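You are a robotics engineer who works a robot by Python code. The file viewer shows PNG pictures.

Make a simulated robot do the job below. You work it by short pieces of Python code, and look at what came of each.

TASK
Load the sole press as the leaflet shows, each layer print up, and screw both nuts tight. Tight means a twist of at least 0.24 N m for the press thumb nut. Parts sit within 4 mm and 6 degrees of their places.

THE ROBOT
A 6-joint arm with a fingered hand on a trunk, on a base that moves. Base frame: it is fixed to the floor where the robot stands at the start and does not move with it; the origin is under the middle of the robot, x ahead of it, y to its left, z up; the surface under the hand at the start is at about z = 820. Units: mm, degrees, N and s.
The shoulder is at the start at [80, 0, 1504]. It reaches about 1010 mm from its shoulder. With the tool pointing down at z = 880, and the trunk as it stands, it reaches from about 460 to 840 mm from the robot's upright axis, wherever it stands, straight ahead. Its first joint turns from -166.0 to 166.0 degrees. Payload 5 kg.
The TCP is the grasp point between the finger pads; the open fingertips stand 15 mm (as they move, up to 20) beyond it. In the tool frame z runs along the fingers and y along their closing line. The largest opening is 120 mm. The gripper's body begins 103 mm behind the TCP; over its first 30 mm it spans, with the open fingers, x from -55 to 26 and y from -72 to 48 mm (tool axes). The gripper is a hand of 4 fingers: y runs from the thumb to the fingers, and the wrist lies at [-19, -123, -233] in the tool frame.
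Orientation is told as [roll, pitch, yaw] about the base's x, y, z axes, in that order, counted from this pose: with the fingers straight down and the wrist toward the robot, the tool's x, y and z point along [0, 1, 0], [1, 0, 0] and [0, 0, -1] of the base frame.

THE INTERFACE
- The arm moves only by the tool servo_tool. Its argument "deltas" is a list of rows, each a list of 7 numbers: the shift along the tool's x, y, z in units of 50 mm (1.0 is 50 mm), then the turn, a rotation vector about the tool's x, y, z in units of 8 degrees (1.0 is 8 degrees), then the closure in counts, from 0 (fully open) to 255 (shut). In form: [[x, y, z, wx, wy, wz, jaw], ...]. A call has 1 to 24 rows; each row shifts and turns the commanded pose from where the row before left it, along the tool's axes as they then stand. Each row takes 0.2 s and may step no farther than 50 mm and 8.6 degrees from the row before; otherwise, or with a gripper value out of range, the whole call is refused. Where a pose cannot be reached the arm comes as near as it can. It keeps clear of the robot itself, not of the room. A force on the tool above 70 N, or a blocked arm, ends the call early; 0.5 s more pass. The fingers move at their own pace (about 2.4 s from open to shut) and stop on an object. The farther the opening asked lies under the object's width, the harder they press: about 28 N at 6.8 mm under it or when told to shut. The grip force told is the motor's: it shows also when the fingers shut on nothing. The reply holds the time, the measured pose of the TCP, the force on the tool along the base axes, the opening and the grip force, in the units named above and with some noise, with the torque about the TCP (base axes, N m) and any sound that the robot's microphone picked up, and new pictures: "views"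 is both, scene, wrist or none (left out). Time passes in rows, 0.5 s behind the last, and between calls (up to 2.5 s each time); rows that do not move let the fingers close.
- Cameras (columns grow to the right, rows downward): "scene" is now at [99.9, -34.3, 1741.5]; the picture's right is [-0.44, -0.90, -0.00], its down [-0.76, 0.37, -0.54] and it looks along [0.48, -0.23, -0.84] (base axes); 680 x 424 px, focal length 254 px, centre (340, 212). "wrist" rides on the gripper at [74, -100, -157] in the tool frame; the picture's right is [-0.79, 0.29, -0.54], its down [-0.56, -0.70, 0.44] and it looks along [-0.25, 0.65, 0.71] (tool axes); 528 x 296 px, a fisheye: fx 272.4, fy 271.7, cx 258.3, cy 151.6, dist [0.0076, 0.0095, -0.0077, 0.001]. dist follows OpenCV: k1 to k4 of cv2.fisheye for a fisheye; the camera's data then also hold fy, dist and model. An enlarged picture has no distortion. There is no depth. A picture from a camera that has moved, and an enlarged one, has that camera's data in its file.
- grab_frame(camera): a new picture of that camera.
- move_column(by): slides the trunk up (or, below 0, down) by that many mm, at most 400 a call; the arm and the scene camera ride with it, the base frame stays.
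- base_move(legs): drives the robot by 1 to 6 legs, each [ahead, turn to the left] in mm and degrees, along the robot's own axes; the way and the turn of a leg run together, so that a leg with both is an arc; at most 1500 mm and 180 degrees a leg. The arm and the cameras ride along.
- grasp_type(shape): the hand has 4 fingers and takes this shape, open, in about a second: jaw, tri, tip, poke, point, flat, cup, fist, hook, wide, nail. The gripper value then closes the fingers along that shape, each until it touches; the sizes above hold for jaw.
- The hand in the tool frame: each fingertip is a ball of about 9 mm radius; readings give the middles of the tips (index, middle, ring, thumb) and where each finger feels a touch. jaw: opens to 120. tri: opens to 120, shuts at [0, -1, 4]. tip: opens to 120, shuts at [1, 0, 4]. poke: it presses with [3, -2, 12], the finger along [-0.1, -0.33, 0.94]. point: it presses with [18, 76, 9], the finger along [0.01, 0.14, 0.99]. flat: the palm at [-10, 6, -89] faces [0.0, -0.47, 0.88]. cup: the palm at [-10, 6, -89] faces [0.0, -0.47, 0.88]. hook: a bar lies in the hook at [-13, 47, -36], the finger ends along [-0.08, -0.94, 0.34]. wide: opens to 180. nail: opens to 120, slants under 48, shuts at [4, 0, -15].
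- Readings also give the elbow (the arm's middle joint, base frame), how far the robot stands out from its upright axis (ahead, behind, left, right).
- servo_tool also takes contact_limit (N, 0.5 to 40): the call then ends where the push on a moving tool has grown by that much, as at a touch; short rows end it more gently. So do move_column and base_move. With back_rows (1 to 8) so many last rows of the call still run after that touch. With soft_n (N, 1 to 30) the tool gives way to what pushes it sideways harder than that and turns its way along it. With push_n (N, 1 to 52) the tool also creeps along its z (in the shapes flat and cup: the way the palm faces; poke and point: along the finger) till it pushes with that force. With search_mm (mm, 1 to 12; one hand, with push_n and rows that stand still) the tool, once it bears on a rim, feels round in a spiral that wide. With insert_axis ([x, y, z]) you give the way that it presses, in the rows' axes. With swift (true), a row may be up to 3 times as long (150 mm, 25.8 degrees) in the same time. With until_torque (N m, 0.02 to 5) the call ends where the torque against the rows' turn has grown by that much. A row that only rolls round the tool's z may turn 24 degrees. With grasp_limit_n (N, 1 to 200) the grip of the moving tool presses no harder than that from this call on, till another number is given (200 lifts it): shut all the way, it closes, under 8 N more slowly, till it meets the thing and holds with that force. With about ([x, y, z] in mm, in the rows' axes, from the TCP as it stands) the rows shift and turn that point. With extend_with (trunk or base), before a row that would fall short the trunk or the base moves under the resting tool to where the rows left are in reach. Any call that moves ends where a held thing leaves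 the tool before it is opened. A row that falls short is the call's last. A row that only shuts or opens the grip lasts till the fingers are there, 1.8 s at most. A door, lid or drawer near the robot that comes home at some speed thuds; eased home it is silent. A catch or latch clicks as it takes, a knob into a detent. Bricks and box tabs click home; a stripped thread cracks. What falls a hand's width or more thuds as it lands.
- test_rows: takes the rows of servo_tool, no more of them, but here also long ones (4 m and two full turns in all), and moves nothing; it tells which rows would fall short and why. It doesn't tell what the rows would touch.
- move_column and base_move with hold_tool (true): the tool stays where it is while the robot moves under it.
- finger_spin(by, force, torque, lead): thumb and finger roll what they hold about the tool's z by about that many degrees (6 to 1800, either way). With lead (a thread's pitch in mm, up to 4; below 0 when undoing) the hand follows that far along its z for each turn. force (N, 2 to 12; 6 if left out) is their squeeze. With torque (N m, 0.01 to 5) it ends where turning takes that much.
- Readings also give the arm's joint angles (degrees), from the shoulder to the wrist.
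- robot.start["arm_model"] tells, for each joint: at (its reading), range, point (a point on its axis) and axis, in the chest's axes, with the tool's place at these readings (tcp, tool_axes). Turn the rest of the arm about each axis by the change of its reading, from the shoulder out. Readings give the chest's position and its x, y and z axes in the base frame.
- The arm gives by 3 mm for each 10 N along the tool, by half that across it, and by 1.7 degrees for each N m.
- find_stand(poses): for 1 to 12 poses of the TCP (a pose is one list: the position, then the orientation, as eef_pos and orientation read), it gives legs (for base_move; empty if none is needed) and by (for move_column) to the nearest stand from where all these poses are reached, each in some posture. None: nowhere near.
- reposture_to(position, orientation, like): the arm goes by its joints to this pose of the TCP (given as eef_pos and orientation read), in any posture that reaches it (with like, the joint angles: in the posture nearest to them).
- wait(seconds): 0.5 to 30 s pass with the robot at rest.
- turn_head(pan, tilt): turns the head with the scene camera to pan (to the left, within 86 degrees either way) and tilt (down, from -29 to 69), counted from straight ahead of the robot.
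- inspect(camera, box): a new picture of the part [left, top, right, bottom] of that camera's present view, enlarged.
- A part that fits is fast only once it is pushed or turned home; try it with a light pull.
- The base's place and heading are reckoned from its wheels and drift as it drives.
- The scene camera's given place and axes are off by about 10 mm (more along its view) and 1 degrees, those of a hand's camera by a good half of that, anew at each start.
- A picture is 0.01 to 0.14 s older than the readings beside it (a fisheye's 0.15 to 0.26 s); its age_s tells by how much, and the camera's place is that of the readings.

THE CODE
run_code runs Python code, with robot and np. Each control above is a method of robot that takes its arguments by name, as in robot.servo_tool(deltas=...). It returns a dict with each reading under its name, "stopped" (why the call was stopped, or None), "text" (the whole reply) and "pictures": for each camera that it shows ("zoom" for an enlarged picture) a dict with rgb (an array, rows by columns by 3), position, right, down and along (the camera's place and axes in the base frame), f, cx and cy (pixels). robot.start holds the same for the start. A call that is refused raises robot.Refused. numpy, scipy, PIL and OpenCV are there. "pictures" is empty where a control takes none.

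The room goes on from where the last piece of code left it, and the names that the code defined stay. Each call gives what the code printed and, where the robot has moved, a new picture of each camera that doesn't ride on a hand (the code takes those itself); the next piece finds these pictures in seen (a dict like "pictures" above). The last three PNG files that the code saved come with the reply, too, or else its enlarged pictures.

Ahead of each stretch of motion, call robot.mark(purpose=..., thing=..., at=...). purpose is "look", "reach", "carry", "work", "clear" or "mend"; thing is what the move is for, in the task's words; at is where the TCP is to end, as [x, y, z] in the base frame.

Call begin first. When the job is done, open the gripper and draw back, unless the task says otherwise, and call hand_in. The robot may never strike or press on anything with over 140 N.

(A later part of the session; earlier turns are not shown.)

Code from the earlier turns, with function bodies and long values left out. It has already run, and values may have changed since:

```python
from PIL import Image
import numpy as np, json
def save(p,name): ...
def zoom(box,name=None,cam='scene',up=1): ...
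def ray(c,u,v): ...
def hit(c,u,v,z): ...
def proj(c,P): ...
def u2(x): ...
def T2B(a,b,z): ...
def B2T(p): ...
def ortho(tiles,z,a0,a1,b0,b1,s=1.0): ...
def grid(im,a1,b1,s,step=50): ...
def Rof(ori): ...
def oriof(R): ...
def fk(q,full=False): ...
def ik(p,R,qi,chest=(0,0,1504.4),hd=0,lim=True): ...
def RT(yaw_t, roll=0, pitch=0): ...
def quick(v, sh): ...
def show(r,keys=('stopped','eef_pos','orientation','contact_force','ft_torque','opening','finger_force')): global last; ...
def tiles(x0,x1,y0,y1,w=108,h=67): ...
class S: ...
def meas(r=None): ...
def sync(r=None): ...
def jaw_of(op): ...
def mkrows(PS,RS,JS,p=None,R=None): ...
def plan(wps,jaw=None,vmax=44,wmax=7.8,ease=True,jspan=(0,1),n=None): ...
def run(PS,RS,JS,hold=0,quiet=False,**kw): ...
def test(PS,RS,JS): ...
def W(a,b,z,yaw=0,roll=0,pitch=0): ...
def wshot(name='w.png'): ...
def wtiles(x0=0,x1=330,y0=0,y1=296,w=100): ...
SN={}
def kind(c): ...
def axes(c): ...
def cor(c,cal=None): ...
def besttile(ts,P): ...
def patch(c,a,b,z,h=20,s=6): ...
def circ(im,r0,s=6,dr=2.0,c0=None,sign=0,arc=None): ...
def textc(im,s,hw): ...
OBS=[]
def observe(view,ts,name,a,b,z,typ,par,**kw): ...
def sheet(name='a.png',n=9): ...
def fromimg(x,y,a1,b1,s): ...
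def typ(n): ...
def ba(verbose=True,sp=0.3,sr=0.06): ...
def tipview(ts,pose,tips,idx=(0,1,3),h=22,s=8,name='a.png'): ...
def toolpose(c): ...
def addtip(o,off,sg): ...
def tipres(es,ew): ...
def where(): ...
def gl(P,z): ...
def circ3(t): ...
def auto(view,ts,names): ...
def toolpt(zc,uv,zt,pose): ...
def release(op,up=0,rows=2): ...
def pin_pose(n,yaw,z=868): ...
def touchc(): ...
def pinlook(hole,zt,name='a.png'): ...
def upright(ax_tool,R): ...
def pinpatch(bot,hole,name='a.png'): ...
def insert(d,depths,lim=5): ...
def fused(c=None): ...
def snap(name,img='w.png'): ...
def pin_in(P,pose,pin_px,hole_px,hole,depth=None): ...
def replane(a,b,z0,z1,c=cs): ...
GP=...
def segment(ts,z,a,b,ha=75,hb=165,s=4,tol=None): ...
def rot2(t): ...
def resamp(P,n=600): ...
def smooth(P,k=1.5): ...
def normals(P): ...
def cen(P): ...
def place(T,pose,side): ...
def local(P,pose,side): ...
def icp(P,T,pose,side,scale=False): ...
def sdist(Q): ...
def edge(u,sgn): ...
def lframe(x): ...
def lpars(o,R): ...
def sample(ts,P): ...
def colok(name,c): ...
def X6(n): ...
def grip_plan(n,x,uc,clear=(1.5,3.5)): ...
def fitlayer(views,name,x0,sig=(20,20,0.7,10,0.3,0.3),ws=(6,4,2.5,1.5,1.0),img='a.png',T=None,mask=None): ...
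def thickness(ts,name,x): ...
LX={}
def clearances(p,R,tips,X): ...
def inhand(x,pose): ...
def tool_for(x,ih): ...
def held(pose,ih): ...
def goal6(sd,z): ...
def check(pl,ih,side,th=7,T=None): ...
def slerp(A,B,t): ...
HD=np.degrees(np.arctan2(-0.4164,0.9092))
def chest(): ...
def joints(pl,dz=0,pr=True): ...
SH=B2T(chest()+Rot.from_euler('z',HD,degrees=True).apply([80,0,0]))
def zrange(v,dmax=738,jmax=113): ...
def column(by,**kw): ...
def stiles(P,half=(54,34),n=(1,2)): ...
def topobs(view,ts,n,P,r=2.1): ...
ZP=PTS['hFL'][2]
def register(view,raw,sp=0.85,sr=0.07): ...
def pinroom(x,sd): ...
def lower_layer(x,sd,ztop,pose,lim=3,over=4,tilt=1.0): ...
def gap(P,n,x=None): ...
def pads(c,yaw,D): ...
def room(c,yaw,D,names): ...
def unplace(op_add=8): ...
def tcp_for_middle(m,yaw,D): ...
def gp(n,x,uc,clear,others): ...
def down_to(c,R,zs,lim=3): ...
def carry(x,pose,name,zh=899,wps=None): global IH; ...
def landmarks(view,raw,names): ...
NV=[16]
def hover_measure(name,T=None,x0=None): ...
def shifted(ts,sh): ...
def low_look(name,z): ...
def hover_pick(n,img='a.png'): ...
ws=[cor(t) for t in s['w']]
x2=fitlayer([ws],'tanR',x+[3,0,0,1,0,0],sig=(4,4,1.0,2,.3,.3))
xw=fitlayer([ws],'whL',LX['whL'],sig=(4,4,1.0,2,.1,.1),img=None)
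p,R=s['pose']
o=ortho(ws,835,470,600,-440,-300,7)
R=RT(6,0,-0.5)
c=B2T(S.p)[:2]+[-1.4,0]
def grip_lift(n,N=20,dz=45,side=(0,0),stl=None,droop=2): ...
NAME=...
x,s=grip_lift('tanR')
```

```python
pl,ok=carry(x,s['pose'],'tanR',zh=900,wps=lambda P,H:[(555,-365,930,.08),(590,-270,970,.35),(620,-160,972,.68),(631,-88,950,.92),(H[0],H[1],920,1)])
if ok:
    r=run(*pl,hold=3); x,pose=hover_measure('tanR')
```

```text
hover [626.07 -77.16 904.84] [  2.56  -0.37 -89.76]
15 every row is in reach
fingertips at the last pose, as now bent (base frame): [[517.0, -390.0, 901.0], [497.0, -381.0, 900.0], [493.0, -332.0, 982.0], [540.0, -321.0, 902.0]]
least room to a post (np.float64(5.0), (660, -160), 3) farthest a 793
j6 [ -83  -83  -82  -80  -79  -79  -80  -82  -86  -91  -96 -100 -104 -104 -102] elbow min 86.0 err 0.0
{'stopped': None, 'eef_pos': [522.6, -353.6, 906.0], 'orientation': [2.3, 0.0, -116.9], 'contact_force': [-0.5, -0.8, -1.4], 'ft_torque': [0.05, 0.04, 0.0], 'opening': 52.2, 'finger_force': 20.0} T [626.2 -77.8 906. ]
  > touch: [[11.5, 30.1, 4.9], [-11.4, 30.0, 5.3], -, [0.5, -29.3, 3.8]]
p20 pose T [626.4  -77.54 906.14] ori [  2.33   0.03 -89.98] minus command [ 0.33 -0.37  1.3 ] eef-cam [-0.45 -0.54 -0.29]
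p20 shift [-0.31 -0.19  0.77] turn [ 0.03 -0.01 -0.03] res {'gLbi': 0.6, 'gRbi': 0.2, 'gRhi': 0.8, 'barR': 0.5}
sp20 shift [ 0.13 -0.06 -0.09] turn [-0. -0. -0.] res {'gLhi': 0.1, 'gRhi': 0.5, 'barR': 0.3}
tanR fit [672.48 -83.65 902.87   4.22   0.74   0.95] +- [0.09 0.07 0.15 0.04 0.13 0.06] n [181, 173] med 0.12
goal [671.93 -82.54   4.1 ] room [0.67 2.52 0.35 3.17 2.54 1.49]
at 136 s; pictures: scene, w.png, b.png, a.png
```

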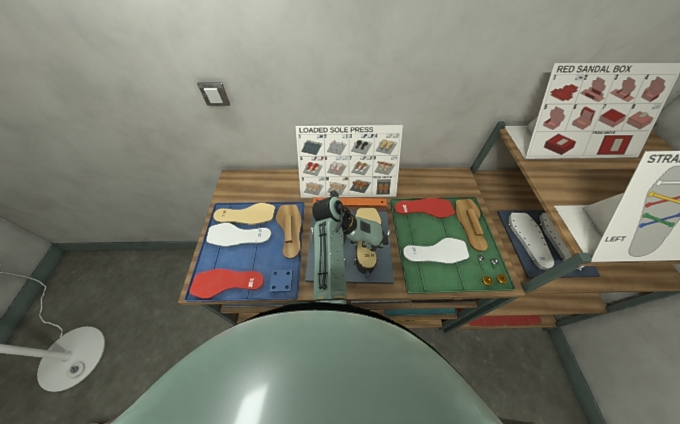

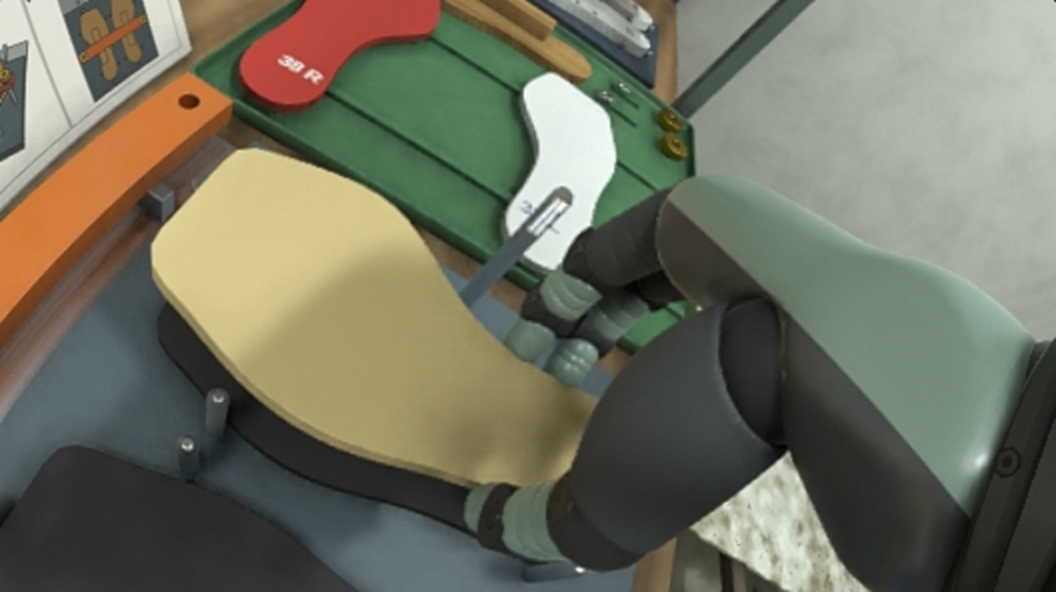

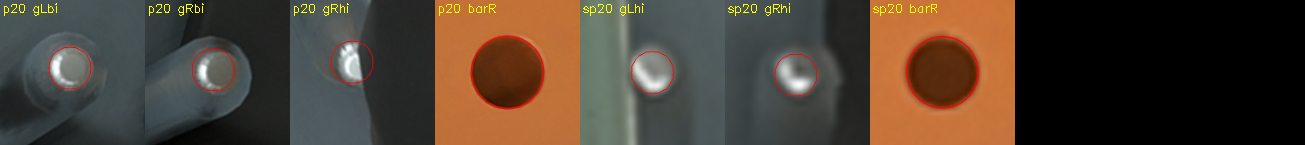

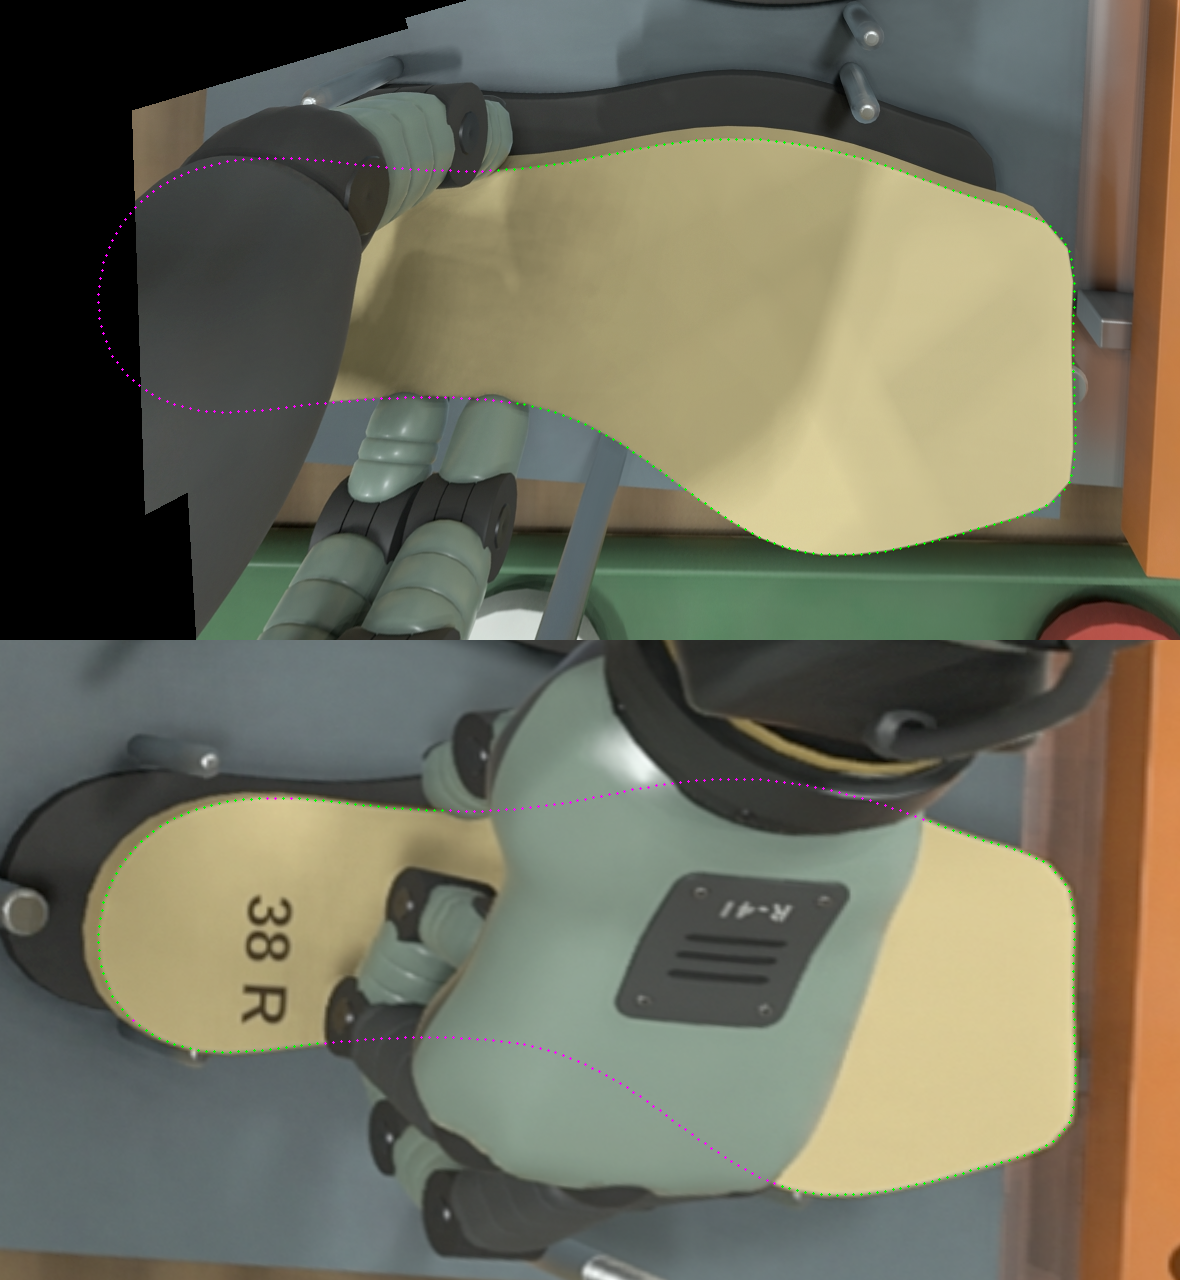

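```python
r=lower_layer(x,'R',ZP+16,pose); x=low_look('tanR',ZP+16.5)
```

```text
{'stopped': "stopped in row 12: the force on the tool changed by as much as was asked; the commanded pose now lies on the row's line, as far along as the tool got", 'eef_pos': [523.7, -352.5, 862.6], 'orientation': [3.7, -0.8, -116.8], 'contact_force': [-0.2, -0.4, -0.3], 'ft_torque': [0.02, 0.05, -0.01], 'opening': 52.2, 'finger_force': 20.2} T [626.7 -76.3 862.6]
  > touch: [[11.6, 29.9, 4.7], [-10.8, 29.6, 4.1], -, [-0.5, -29.3, 4.1]]
layer top now about 859.5640031250393 goal 856.3127660080719
tmp pose T [626.47 -76.31 862.83] ori [  3.6   -0.73 -89.87] minus command [-0.18  0.02  0.23] eef-cam [ 0.37 -0.03 -0.47]
tanR fit [672.44 -81.62 859.92   4.13   0.44   0.14] +- [0.09 0.07 0.14 0.05 0.13 0.07] n [176, 177] med 0.11
room [2.6  0.64 2.54 1.01 2.55 1.53]
at 139 s; pictures: scene, w.png, a.png
```

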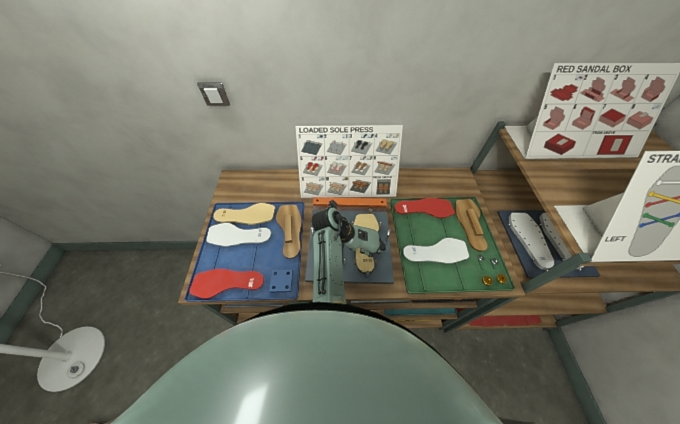

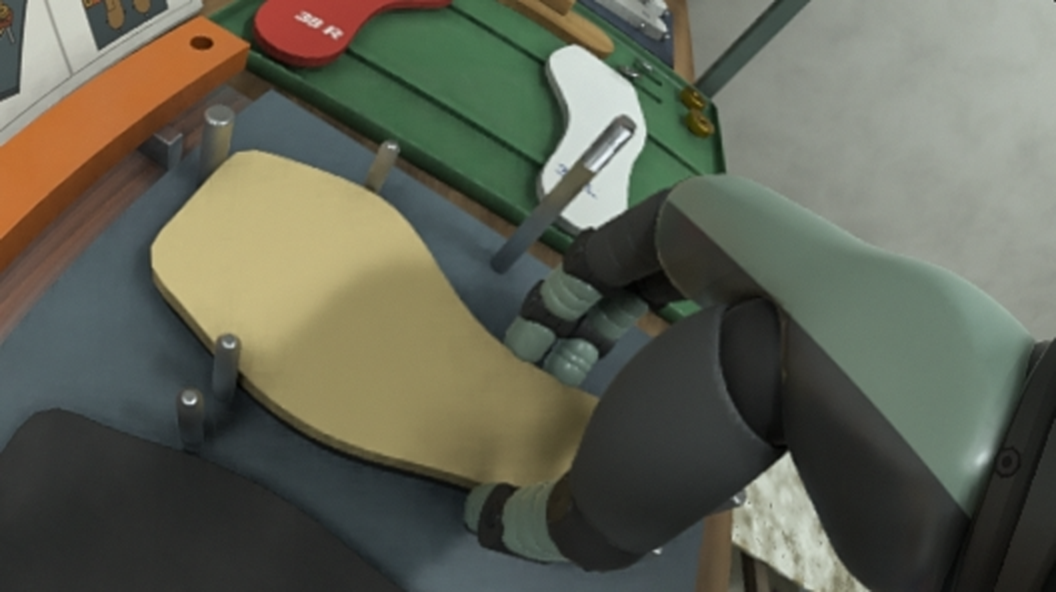

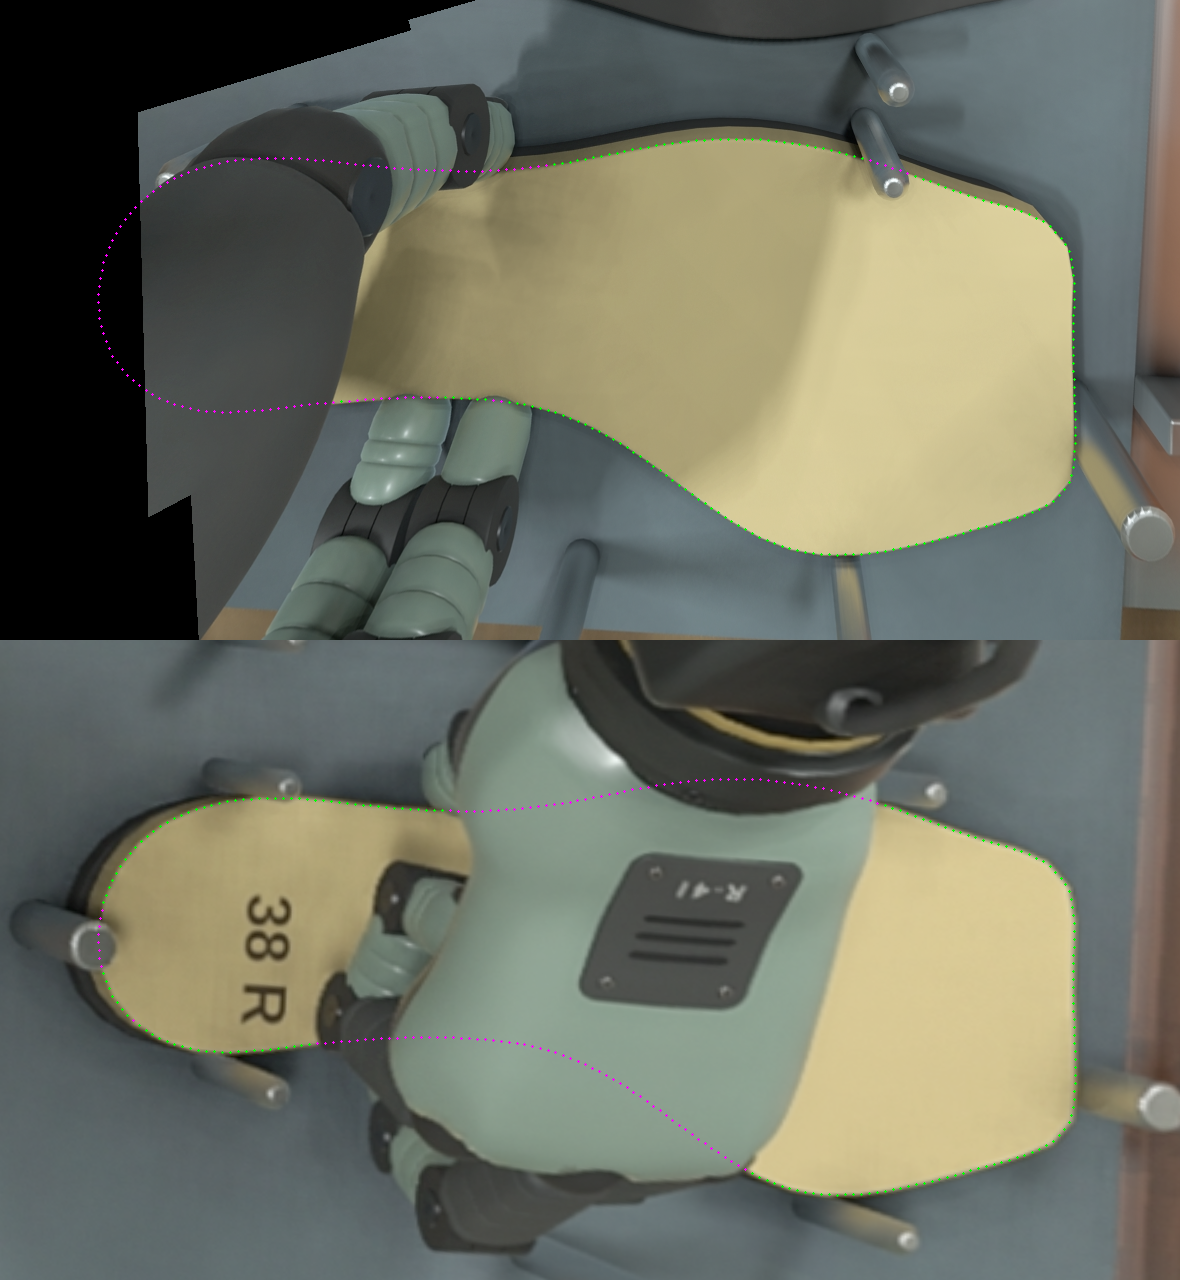

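```python
robot.mark(purpose='clear',thing='right tan layer',at=list(S.p+[0,0,48]))
r=unplace(9)
def room(c,yaw,D,names):
    M=rot2(yaw); P=np.array([[D/2+2.3,11.3],[D/2+2.3,-11.5],[-D/2-2.6,0.5]])@M.T+c
    return {n:(gap(P,n)-[9.3,9.3,9.6]).round(1) for n in names}
for uc in(-38,-35,-32,-29): c,yaw,op=gp('tanL',LX['tanL'],uc,(2,0.3),['whR'])
c,yaw,op=gp('tanL',LX['tanL'],-32,(2,0.3),['whR'])
robot.mark(purpose='reach',thing='left tan layer',at=list(T2B(*c,841)))
R=RT(yaw,0,-0.5); P=B2T(S.p)
pl=plan([(S.p+[0,0,24],S.R),(T2B(P[0],P[1]+2,915),slerp(S.R,R,.03)),(T2B(635,-10,955),slerp(S.R,R,.25)),(T2B(660,120,968),slerp(S.R,R,.55)),(T2B(730,320,935),slerp(S.R,R,.93)),(T2B(*c,900),R)],jaw=jaw_of(op),jspan=(0.5,0.55)); t=test(*pl); print(len(pl[0]),t); _=joints(pl)
print(ik(T2B(*c,840),R,[-30,40,0,40,-20,-60,30],chest()-[0,0,34],HD))
```

```text
{'stopped': None, 'eef_pos': [523.8, -352.5, 862.5], 'orientation': [3.8, -0.9, -116.9], 'contact_force': [-0.8, 0.4, -0.1], 'ft_torque': [-0.01, 0.02, 0.0], 'opening': 61.1, 'finger_force': 0.1} T [626.7 -76.3 862.5]
tanL width 58.5 opening 60.8 centre [767.98 435.58] yaw 5.5 thumb slant 10.0
   {'tanL': array([3.9, 3.7, 2.4]), 'whR': array([70. , 77.8, -0.7])}
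tanL width 59.8 opening 62.1 centre [767.86 431.41] yaw 7.5 thumb slant 15.0
   {'tanL': array([3.8, 3.7, 2.3]), 'whR': array([70.5, 79.4,  1.6])}
tanL width 61.4 opening 63.7 centre [767.65 427.49] yaw 9.2 thumb slant 18.0
   {'tanL': array([3.8, 3.6, 2.4]), 'whR': array([71. , 81. ,  3.5])}
tanL width 63.5 opening 65.8 centre [767.36 423.34] yaw 11.4 thumb slant 22.0
   {'tanL': array([3.7, 3.6, 2.3]), 'whR': array([71.7, 82.7,  5.3])}
tanL width 61.4 opening 63.7 centre [767.65 427.49] yaw 9.2 thumb slant 18.0
   {'tanL': array([3.8, 3.6, 2.4]), 'whR': array([71. , 81. ,  3.5])}
18 every row is in reach
fingertips at the last pose, as now bent (base frame): [[920.0, 30.0, 894.0], [914.0, 9.0, 894.0], [862.0, 3.0, 971.0], [841.0, 44.0, 894.0]]
j6 [ -99 -101 -101 -100  -98  -97  -95  -93  -91  -88  -84  -81  -76  -72  -68  -63  -58  -55] elbow min 50.0 err 0.0
(array([-35.18,  39.04,   0.  ,  42.91, -22.12, -50.08,  37.78]), np.float64(7.03642320050808e-12))
at 141 s; pictures: scene
```

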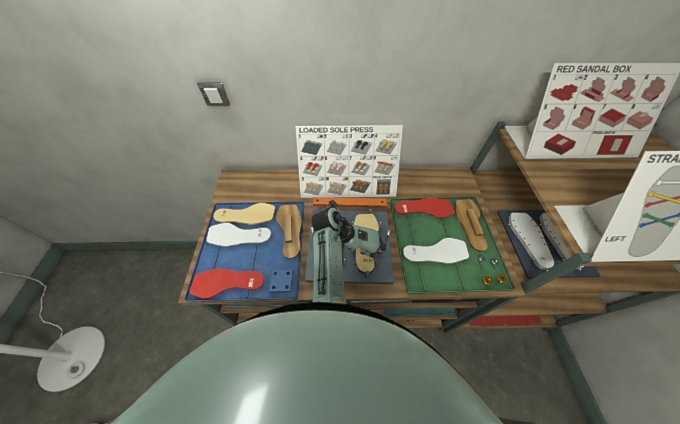

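```python
print(ik(T2B(*c,838),R,[-30,40,0,40,-20,-60,30],chest(),HD), quick((*c,838,yaw),(SH[0],SH[1],1484)))
pl=plan([(S.p+[0,0,24],S.R),(T2B(P[0],P[1]+2,915),slerp(S.R,R,.03)),(T2B(635,-10,955),slerp(S.R,R,.25)),(T2B(660,120,968),slerp(S.R,R,.55)),(T2B(730,320,930),slerp(S.R,R,.93)),(T2B(c[0]-3,c[1]-8,885),R),(T2B(*c,866),R)],jaw=jaw_of(op),jspan=(0.5,0.55))
print(test(pl[0]+[T2B(*c,838)],pl[1]+[R],pl[2]+[pl[2][-1]]))
```

```text
(array([-35.18,  43.29,   0.  ,  28.33, -26.32, -40.64,  43.74]), np.float64(4.219854584298192e-13)) (np.float64(743.0192318595558), np.float64(35.49239543085788))
every row is in reach
fingertips at the last pose, as now bent (base frame): [[920.0, 30.0, 832.0], [914.0, 9.0, 832.0], [862.0, 3.0, 909.0], [840.0, 44.0, 833.0]]
at 141 s; pictures: scene
```

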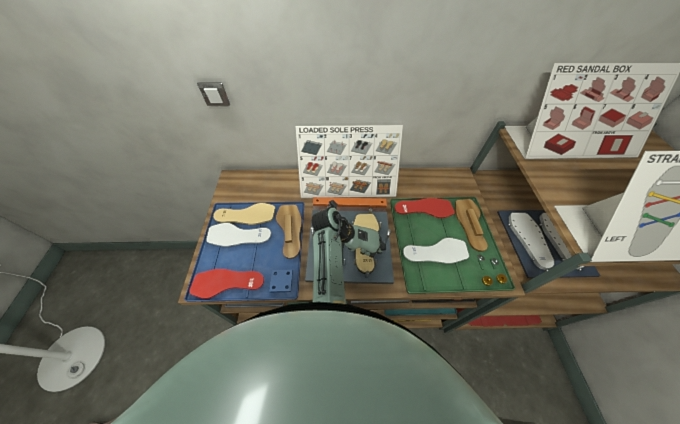

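```python
r=run(*pl,hold=2); print(r['fingertips'],r['chest position'])
x,s=hover_pick('tanL'); ws=[cor(t) for t in s['w']]
xw=fitlayer([ws],'whR',LX['whR'],sig=(4,4,1.0,1,.1,.1),img=None); print(xw-LX['whR'])
ss=[cor(t) for t in stiles([T2B(590,-20,850),T2B(760,-20,850)])]
xb=fitlayer([ss],'tanR',goal6('R',ZP+16),sig=(5,5,.1,3,.1,.1),img='b.png'); print(pinroom(xb,'R'))
```

```text
{'stopped': None, 'eef_pos': [879.1, 30.7, 864.4], 'orientation': [0.1, -0.4, -17.9], 'contact_force': [-0.5, 0.1, 0.2], 'ft_torque': [-0.02, 0.04, 0.03], 'opening': 61.5, 'finger_force': 0.0} T [769.3 426.5 864.4]
  off command by [ 1.04 -1.69 -1.6 ]
[[10.3, 40.2, 4.5], [-11.5, 39.9, 5.6], [-33.8, -7.4, -64.6], [-0.1, -41.5, 3.9]] [73.1, -28.3, 1483.7]
p21 pose T [768.56 425.95 865.11] ori [ 0.08 -0.37  8.99] minus command [ 0.91 -1.54 -0.89] eef-cam [ 1.57  1.   -1.43]
tanL fit [775.98 397.98 840.17 -90.11   0.09   0.04] +- [0.21 0.14 0.39 0.12 0.1  0.1 ] n [119] med 0.01
  seen minus map [ 0.11 -2.22  0.16 -0.04  0.01  0.  ]
whR fit [678.19 419.06 837.83  96.68  -0.09  -0.01] +- [0.18 0.1  0.24 0.16 0.1  0.1 ] n [133] med 0.01
[ 0.08 -1.91 -0.18 -0.11 -0.   -0.01]
tanR fit [674.09 -82.17 856.37   4.26  -0.06  -0.18] +- [0.1  0.06 0.1  0.05 0.1  0.06] n [294] med 0.27
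[ 2.01  0.67  1.54  2.04  4.17 -0.17]
at 145 s; pictures: scene, w.png, a.png, b.png
```

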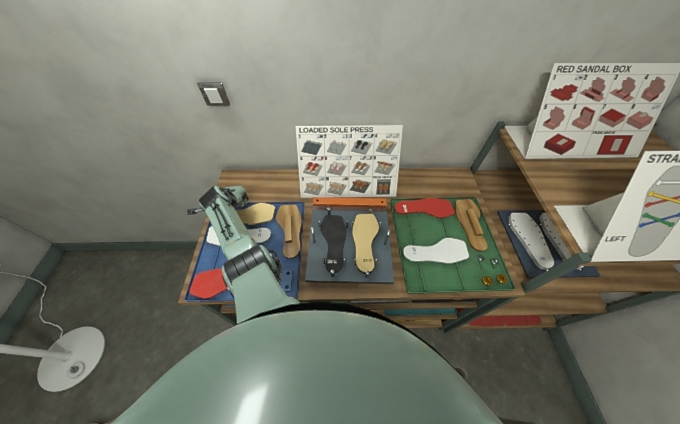

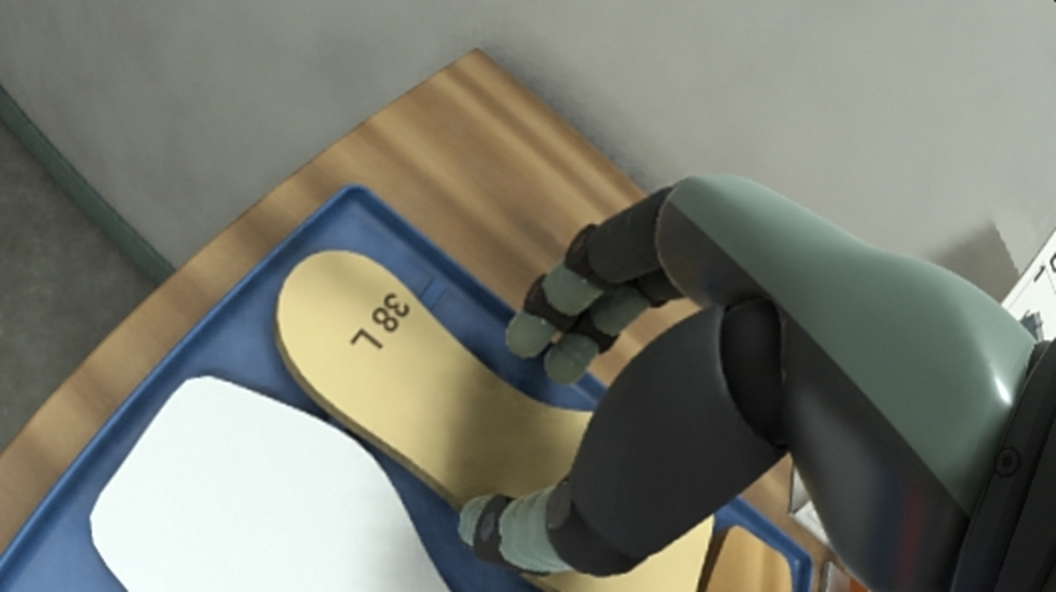

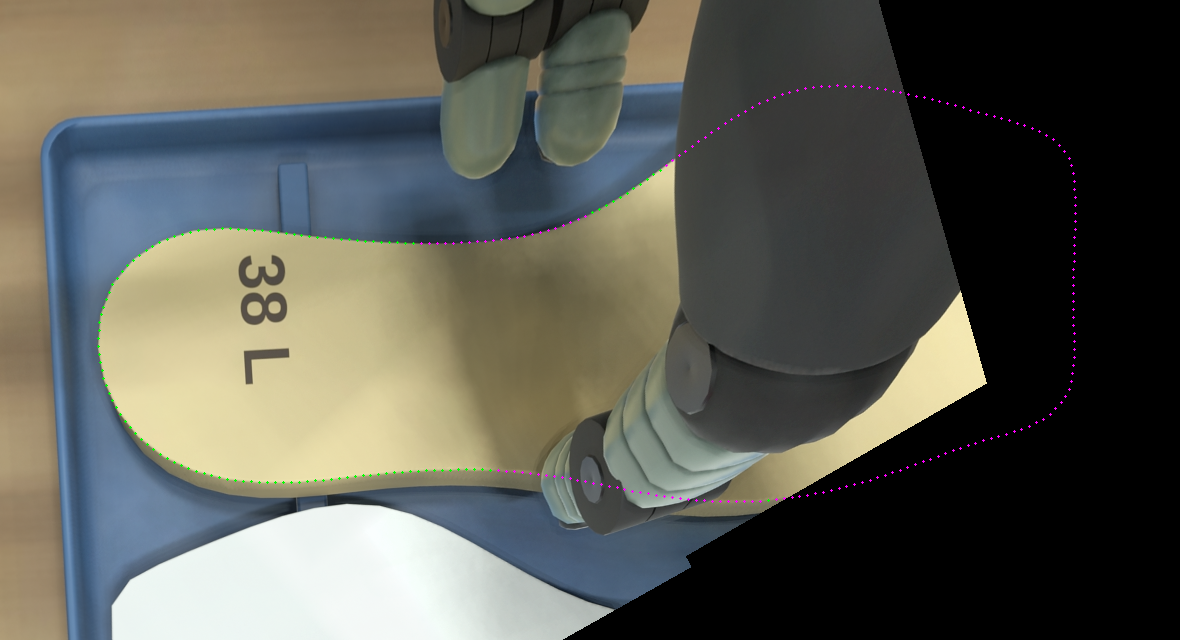

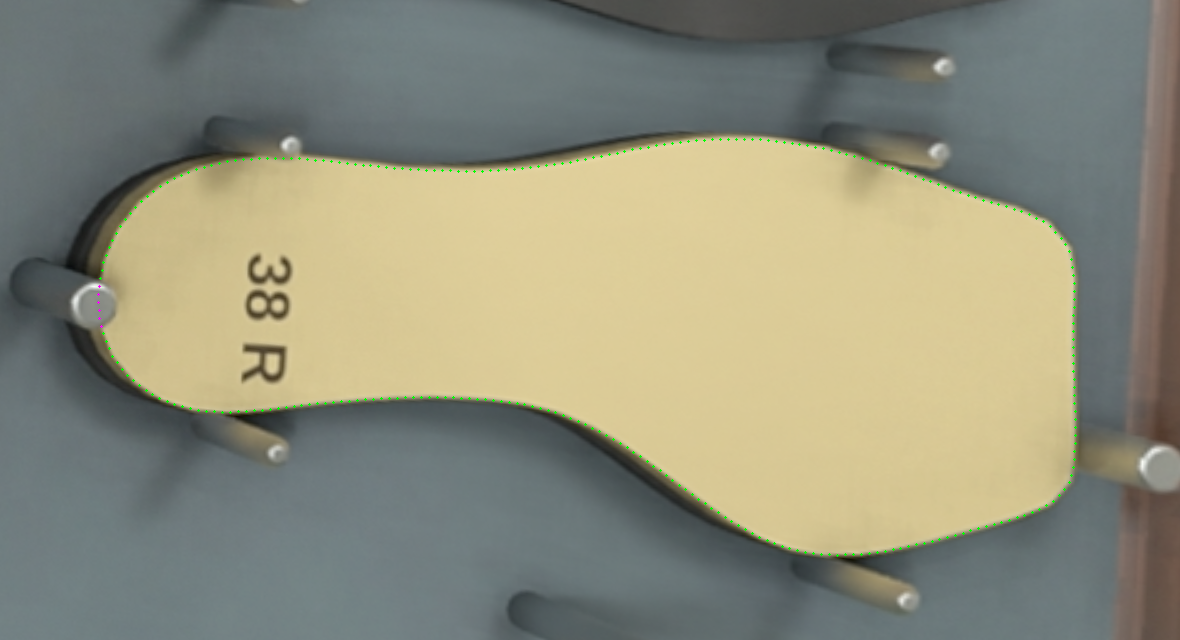

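```python
LX['tanL']=x; keep=LX['whR']; LX['whR']=xw
c,yaw,op=gp('tanL',x,-32,(1.2,0.3),['whR']); LX['whR']=keep; R=RT(yaw,0,-0.5)
r=down_to(c+[0.3,0],R,(860,854,849,845,842.5,840.8),lim=3)
if fused()[0][2]<843.3: x,s=grip_lift('tanL',side=(-4,0))
```

```text
tanL width 61.4 opening 62.9 centre [767.38 425.21] yaw 9.2 thumb slant 18.0
   {'tanL': array([3. , 2.8, 2.4]), 'whR': array([70.3, 80.4,  3.6])}
{'stopped': None, 'eef_pos': [878.5, 30.4, 841.1], 'orientation': [0.1, -0.4, -18.0], 'contact_force': [0.5, 1.4, 0.3], 'ft_torque': [-0.01, 0.02, 0.0], 'opening': 62.3, 'finger_force': 0.0} T [768.9 425.9 841.1]
  > touch: [-, -, -, [-3.3, -32.7, 4.0]]
z 840.9597809056875
{'stopped': None, 'eef_pos': [878.4, 30.3, 841.1], 'orientation': [0.1, -0.4, -18.0], 'contact_force': [-0.2, 0.7, 0.6], 'ft_torque': [0.0, -0.02, -0.04], 'opening': 58.4, 'finger_force': 20.0} T [768.9 425.8 841.1]
  > touch: [[13.1, 30.0, 4.7], [-12.5, 31.2, 5.2], -, [-2.3, -33.8, 3.0]]
[[11.2, 37.3, 5.6], [-12.1, 37.9, 5.6], [-32.9, -8.6, -66.2], [-0.1, -41.2, 2.7]]
{'stopped': None, 'eef_pos': [875.7, 33.6, 885.5], 'orientation': [0.2, -0.4, -18.0], 'contact_force': [0.3, 0.4, -1.2], 'ft_torque': [0.02, -0.02, 0.0], 'opening': 55.8, 'finger_force': 19.9} T [765.  427.5 885.5]
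  > touch: [[12.2, 29.8, 5.5], [-11.2, 32.2, 4.5], -, [-1.2, -32.1, 3.1]]
  off command by [ 2.21  1.44 -0.5 ]
[[11.0, 35.9, 4.7], [-11.2, 38.0, 5.4], [-33.0, -5.5, -78.2], [0.6, -39.3, 2.6]] [-0.03, -0.12, -1.52]
p22 pose T [764.34 427.29 885.53] ori [ 0.2  -0.37  8.93] minus command [ 0.66  2.08 -0.47] eef-cam [ 1.33  0.41 -0.06]
tanL fit [772.51 399.95 884.02 -89.03  -0.46   1.67] +- [0.32 0.17 0.47 0.12 0.15 0.14] n [109, 133] med 0.11
at 149 s; pictures: scene, w.png, a.png
```

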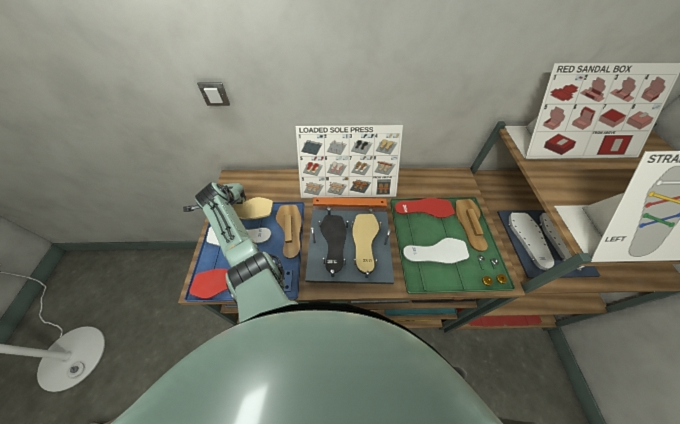

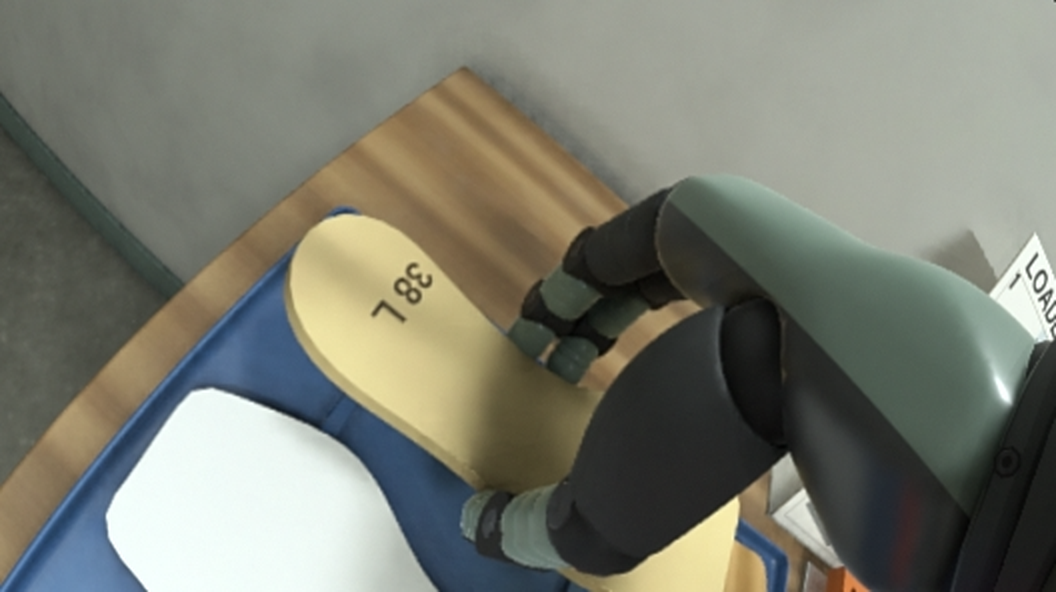

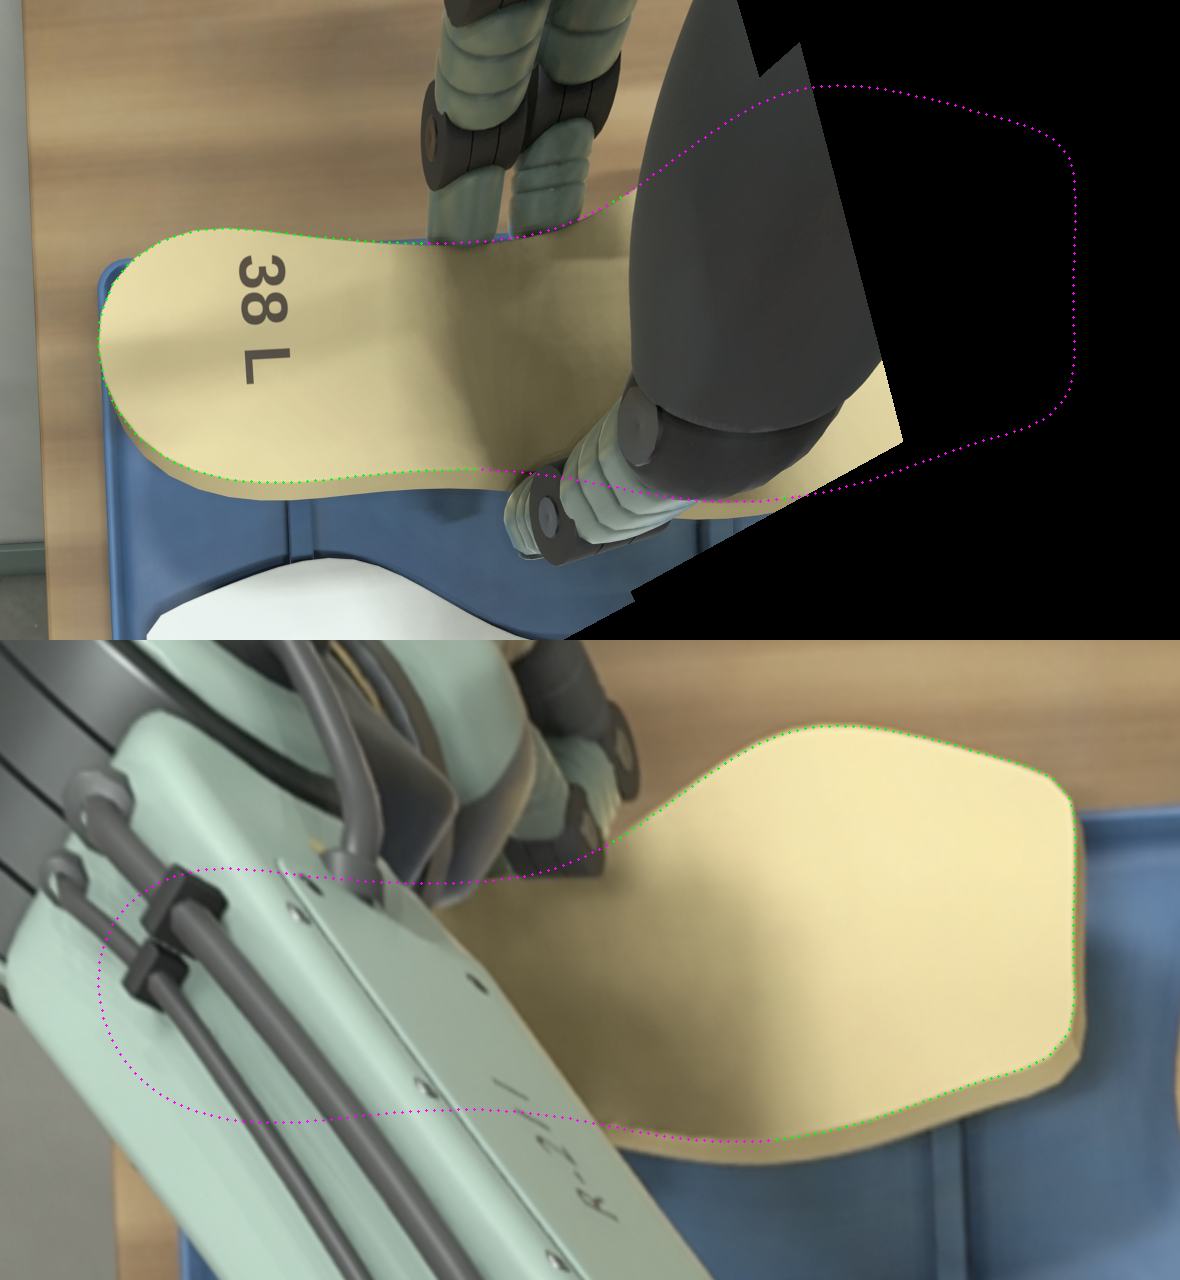

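```python
pl,ok=carry(x,s['pose'],'tanL',zh=900,wps=lambda P,H:[(742,395,935,.08),(690,265,975,.36),(655,125,976,.7),(H[0]+2,H[1]+12,958,.95),(H[0],H[1],922,1)])
if ok:
    r=run(*pl,hold=3); x,pose=hover_measure('tanL')
```

```text
hover [642.62  28.53 902.65] [-1.52 -0.6  95.12]
14 every row is in reach
fingertips at the last pose, as now bent (base frame): [[588.0, -227.0, 898.0], [610.0, -234.0, 899.0], [612.0, -282.0, 982.0], [570.0, -301.0, 900.0]]
least room to a post (np.float64(10.0), (572, -6), 13) farthest a 831
j6 [ -58  -65  -70  -74  -77  -81  -86  -92  -98 -103 -108 -111 -109 -107] elbow min 58.0 err 0.0
{'stopped': None, 'eef_pos': [585.0, -266.0, 902.4], 'orientation': [-1.4, -0.4, 67.9], 'contact_force': [-0.8, -0.2, -1.2], 'ft_torque': [0.02, 0.02, 0.03], 'opening': 55.6, 'finger_force': 19.8} T [642.   28.6 902.4]
  > touch: [[11.6, 30.1, 4.0], [-11.6, 31.6, 5.0], -, [-1.9, -32.1, 2.6]]
p23 pose T [641.53  28.29 903.1 ] ori [-1.45 -0.29 94.85] minus command [-1.1  -0.24  0.44] eef-cam [ 0.94  0.57 -1.39]
p23 shift [-0.95 -0.37 -0.22] turn [ 0.01 -0.02  0.  ] res {'gLhi': 2.7, 'gRhi': 1.2}
sp23 shift [-0.08 -0.02  0.06] turn [0.   0.01 0.01] res {'gLbo': 0.2, 'gLho': 0.4, 'barL': 0.1}
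tanL fit [670.33  35.41 899.23  -2.35  -0.08   2.04] +- [0.11 0.08 0.18 0.06 0.2  0.08] n [129, 176] med 0.17
goal [670.48  34.87  -2.84] room [0.95 2.8  2.09 1.47 1.91 2.47]
at 152 s; pictures: scene, w.png, b.png, a.png
```

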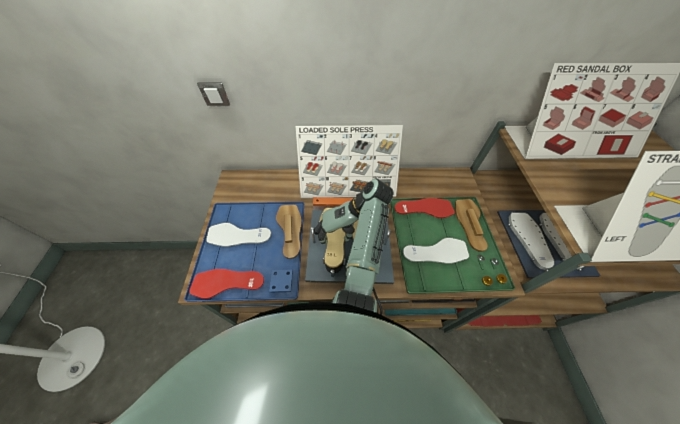

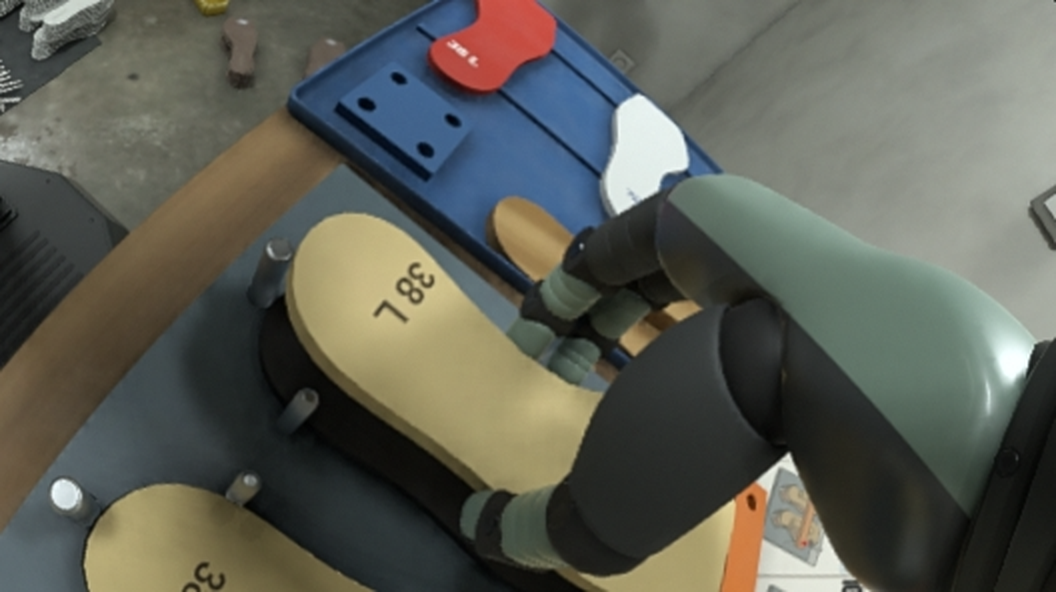

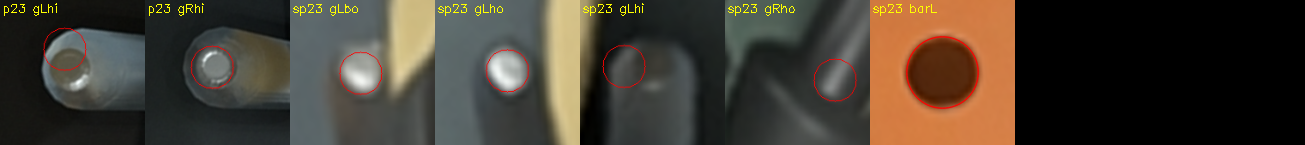

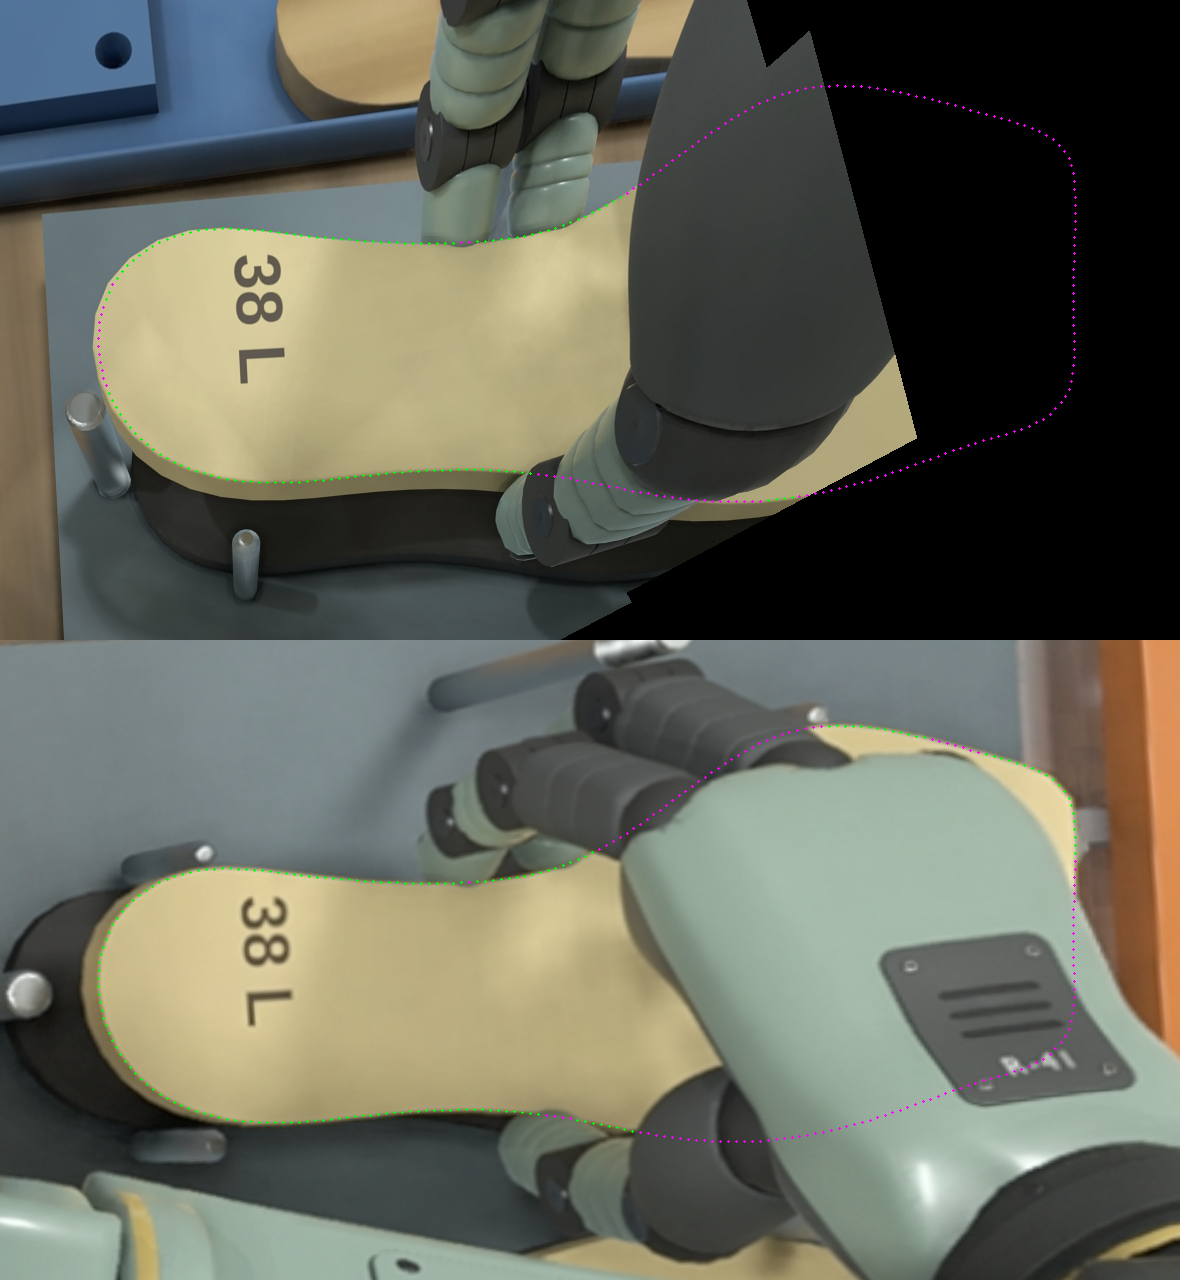

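```python
s=SN['p23']; OBS[:]=[o for o in OBS if not(o['view']=='p23' and o['name']=='gLhi')]
ws,shw=register('p23',s['w']); ss,_=register('sp23',s['s']); pose=(s['pose'][0]+shw,s['pose'][1])
x=fitlayer([ws,ss],'tanL',x,sig=(5,5,3,3,2,2),img=None,ws=(2.5,1.5,1))
o=ortho(ss,942,590,720,20,150,7); Image.fromarray(grid(o,720,150,7,10)).save('a.png')
p,R=pose; print('stud in tool',R.T@(T2B(*GP['sL'],942)-p))
# the finger's outline as seen in the first layer's hover, from the side
s11=[cor(t) for t in SN['p11']['s']]; o=ortho(s11,935,590,720,-70,60,7); Image.fromarray(grid(o,720,60,7,10)).save('b.png')
```

```text
p23 shift [-0.37 -0.35 -0.09] turn [-0.   -0.01  0.  ] res {'gRhi': 0.3}
sp23 shift [-0.08 -0.02  0.06] turn [0.   0.01 0.01] res {'gLbo': 0.2, 'gLho': 0.4, 'barL': 0.1}
tanL fit [670.15  35.32 899.52  -2.38  -0.18   2.09] +- [0.09 0.09 0.18 0.06 0.19 0.08] n [141, 176] med 0.19
stud in tool [-23.26  82.65 -38.01]
at 152 s; pictures: a.png, b.png
```

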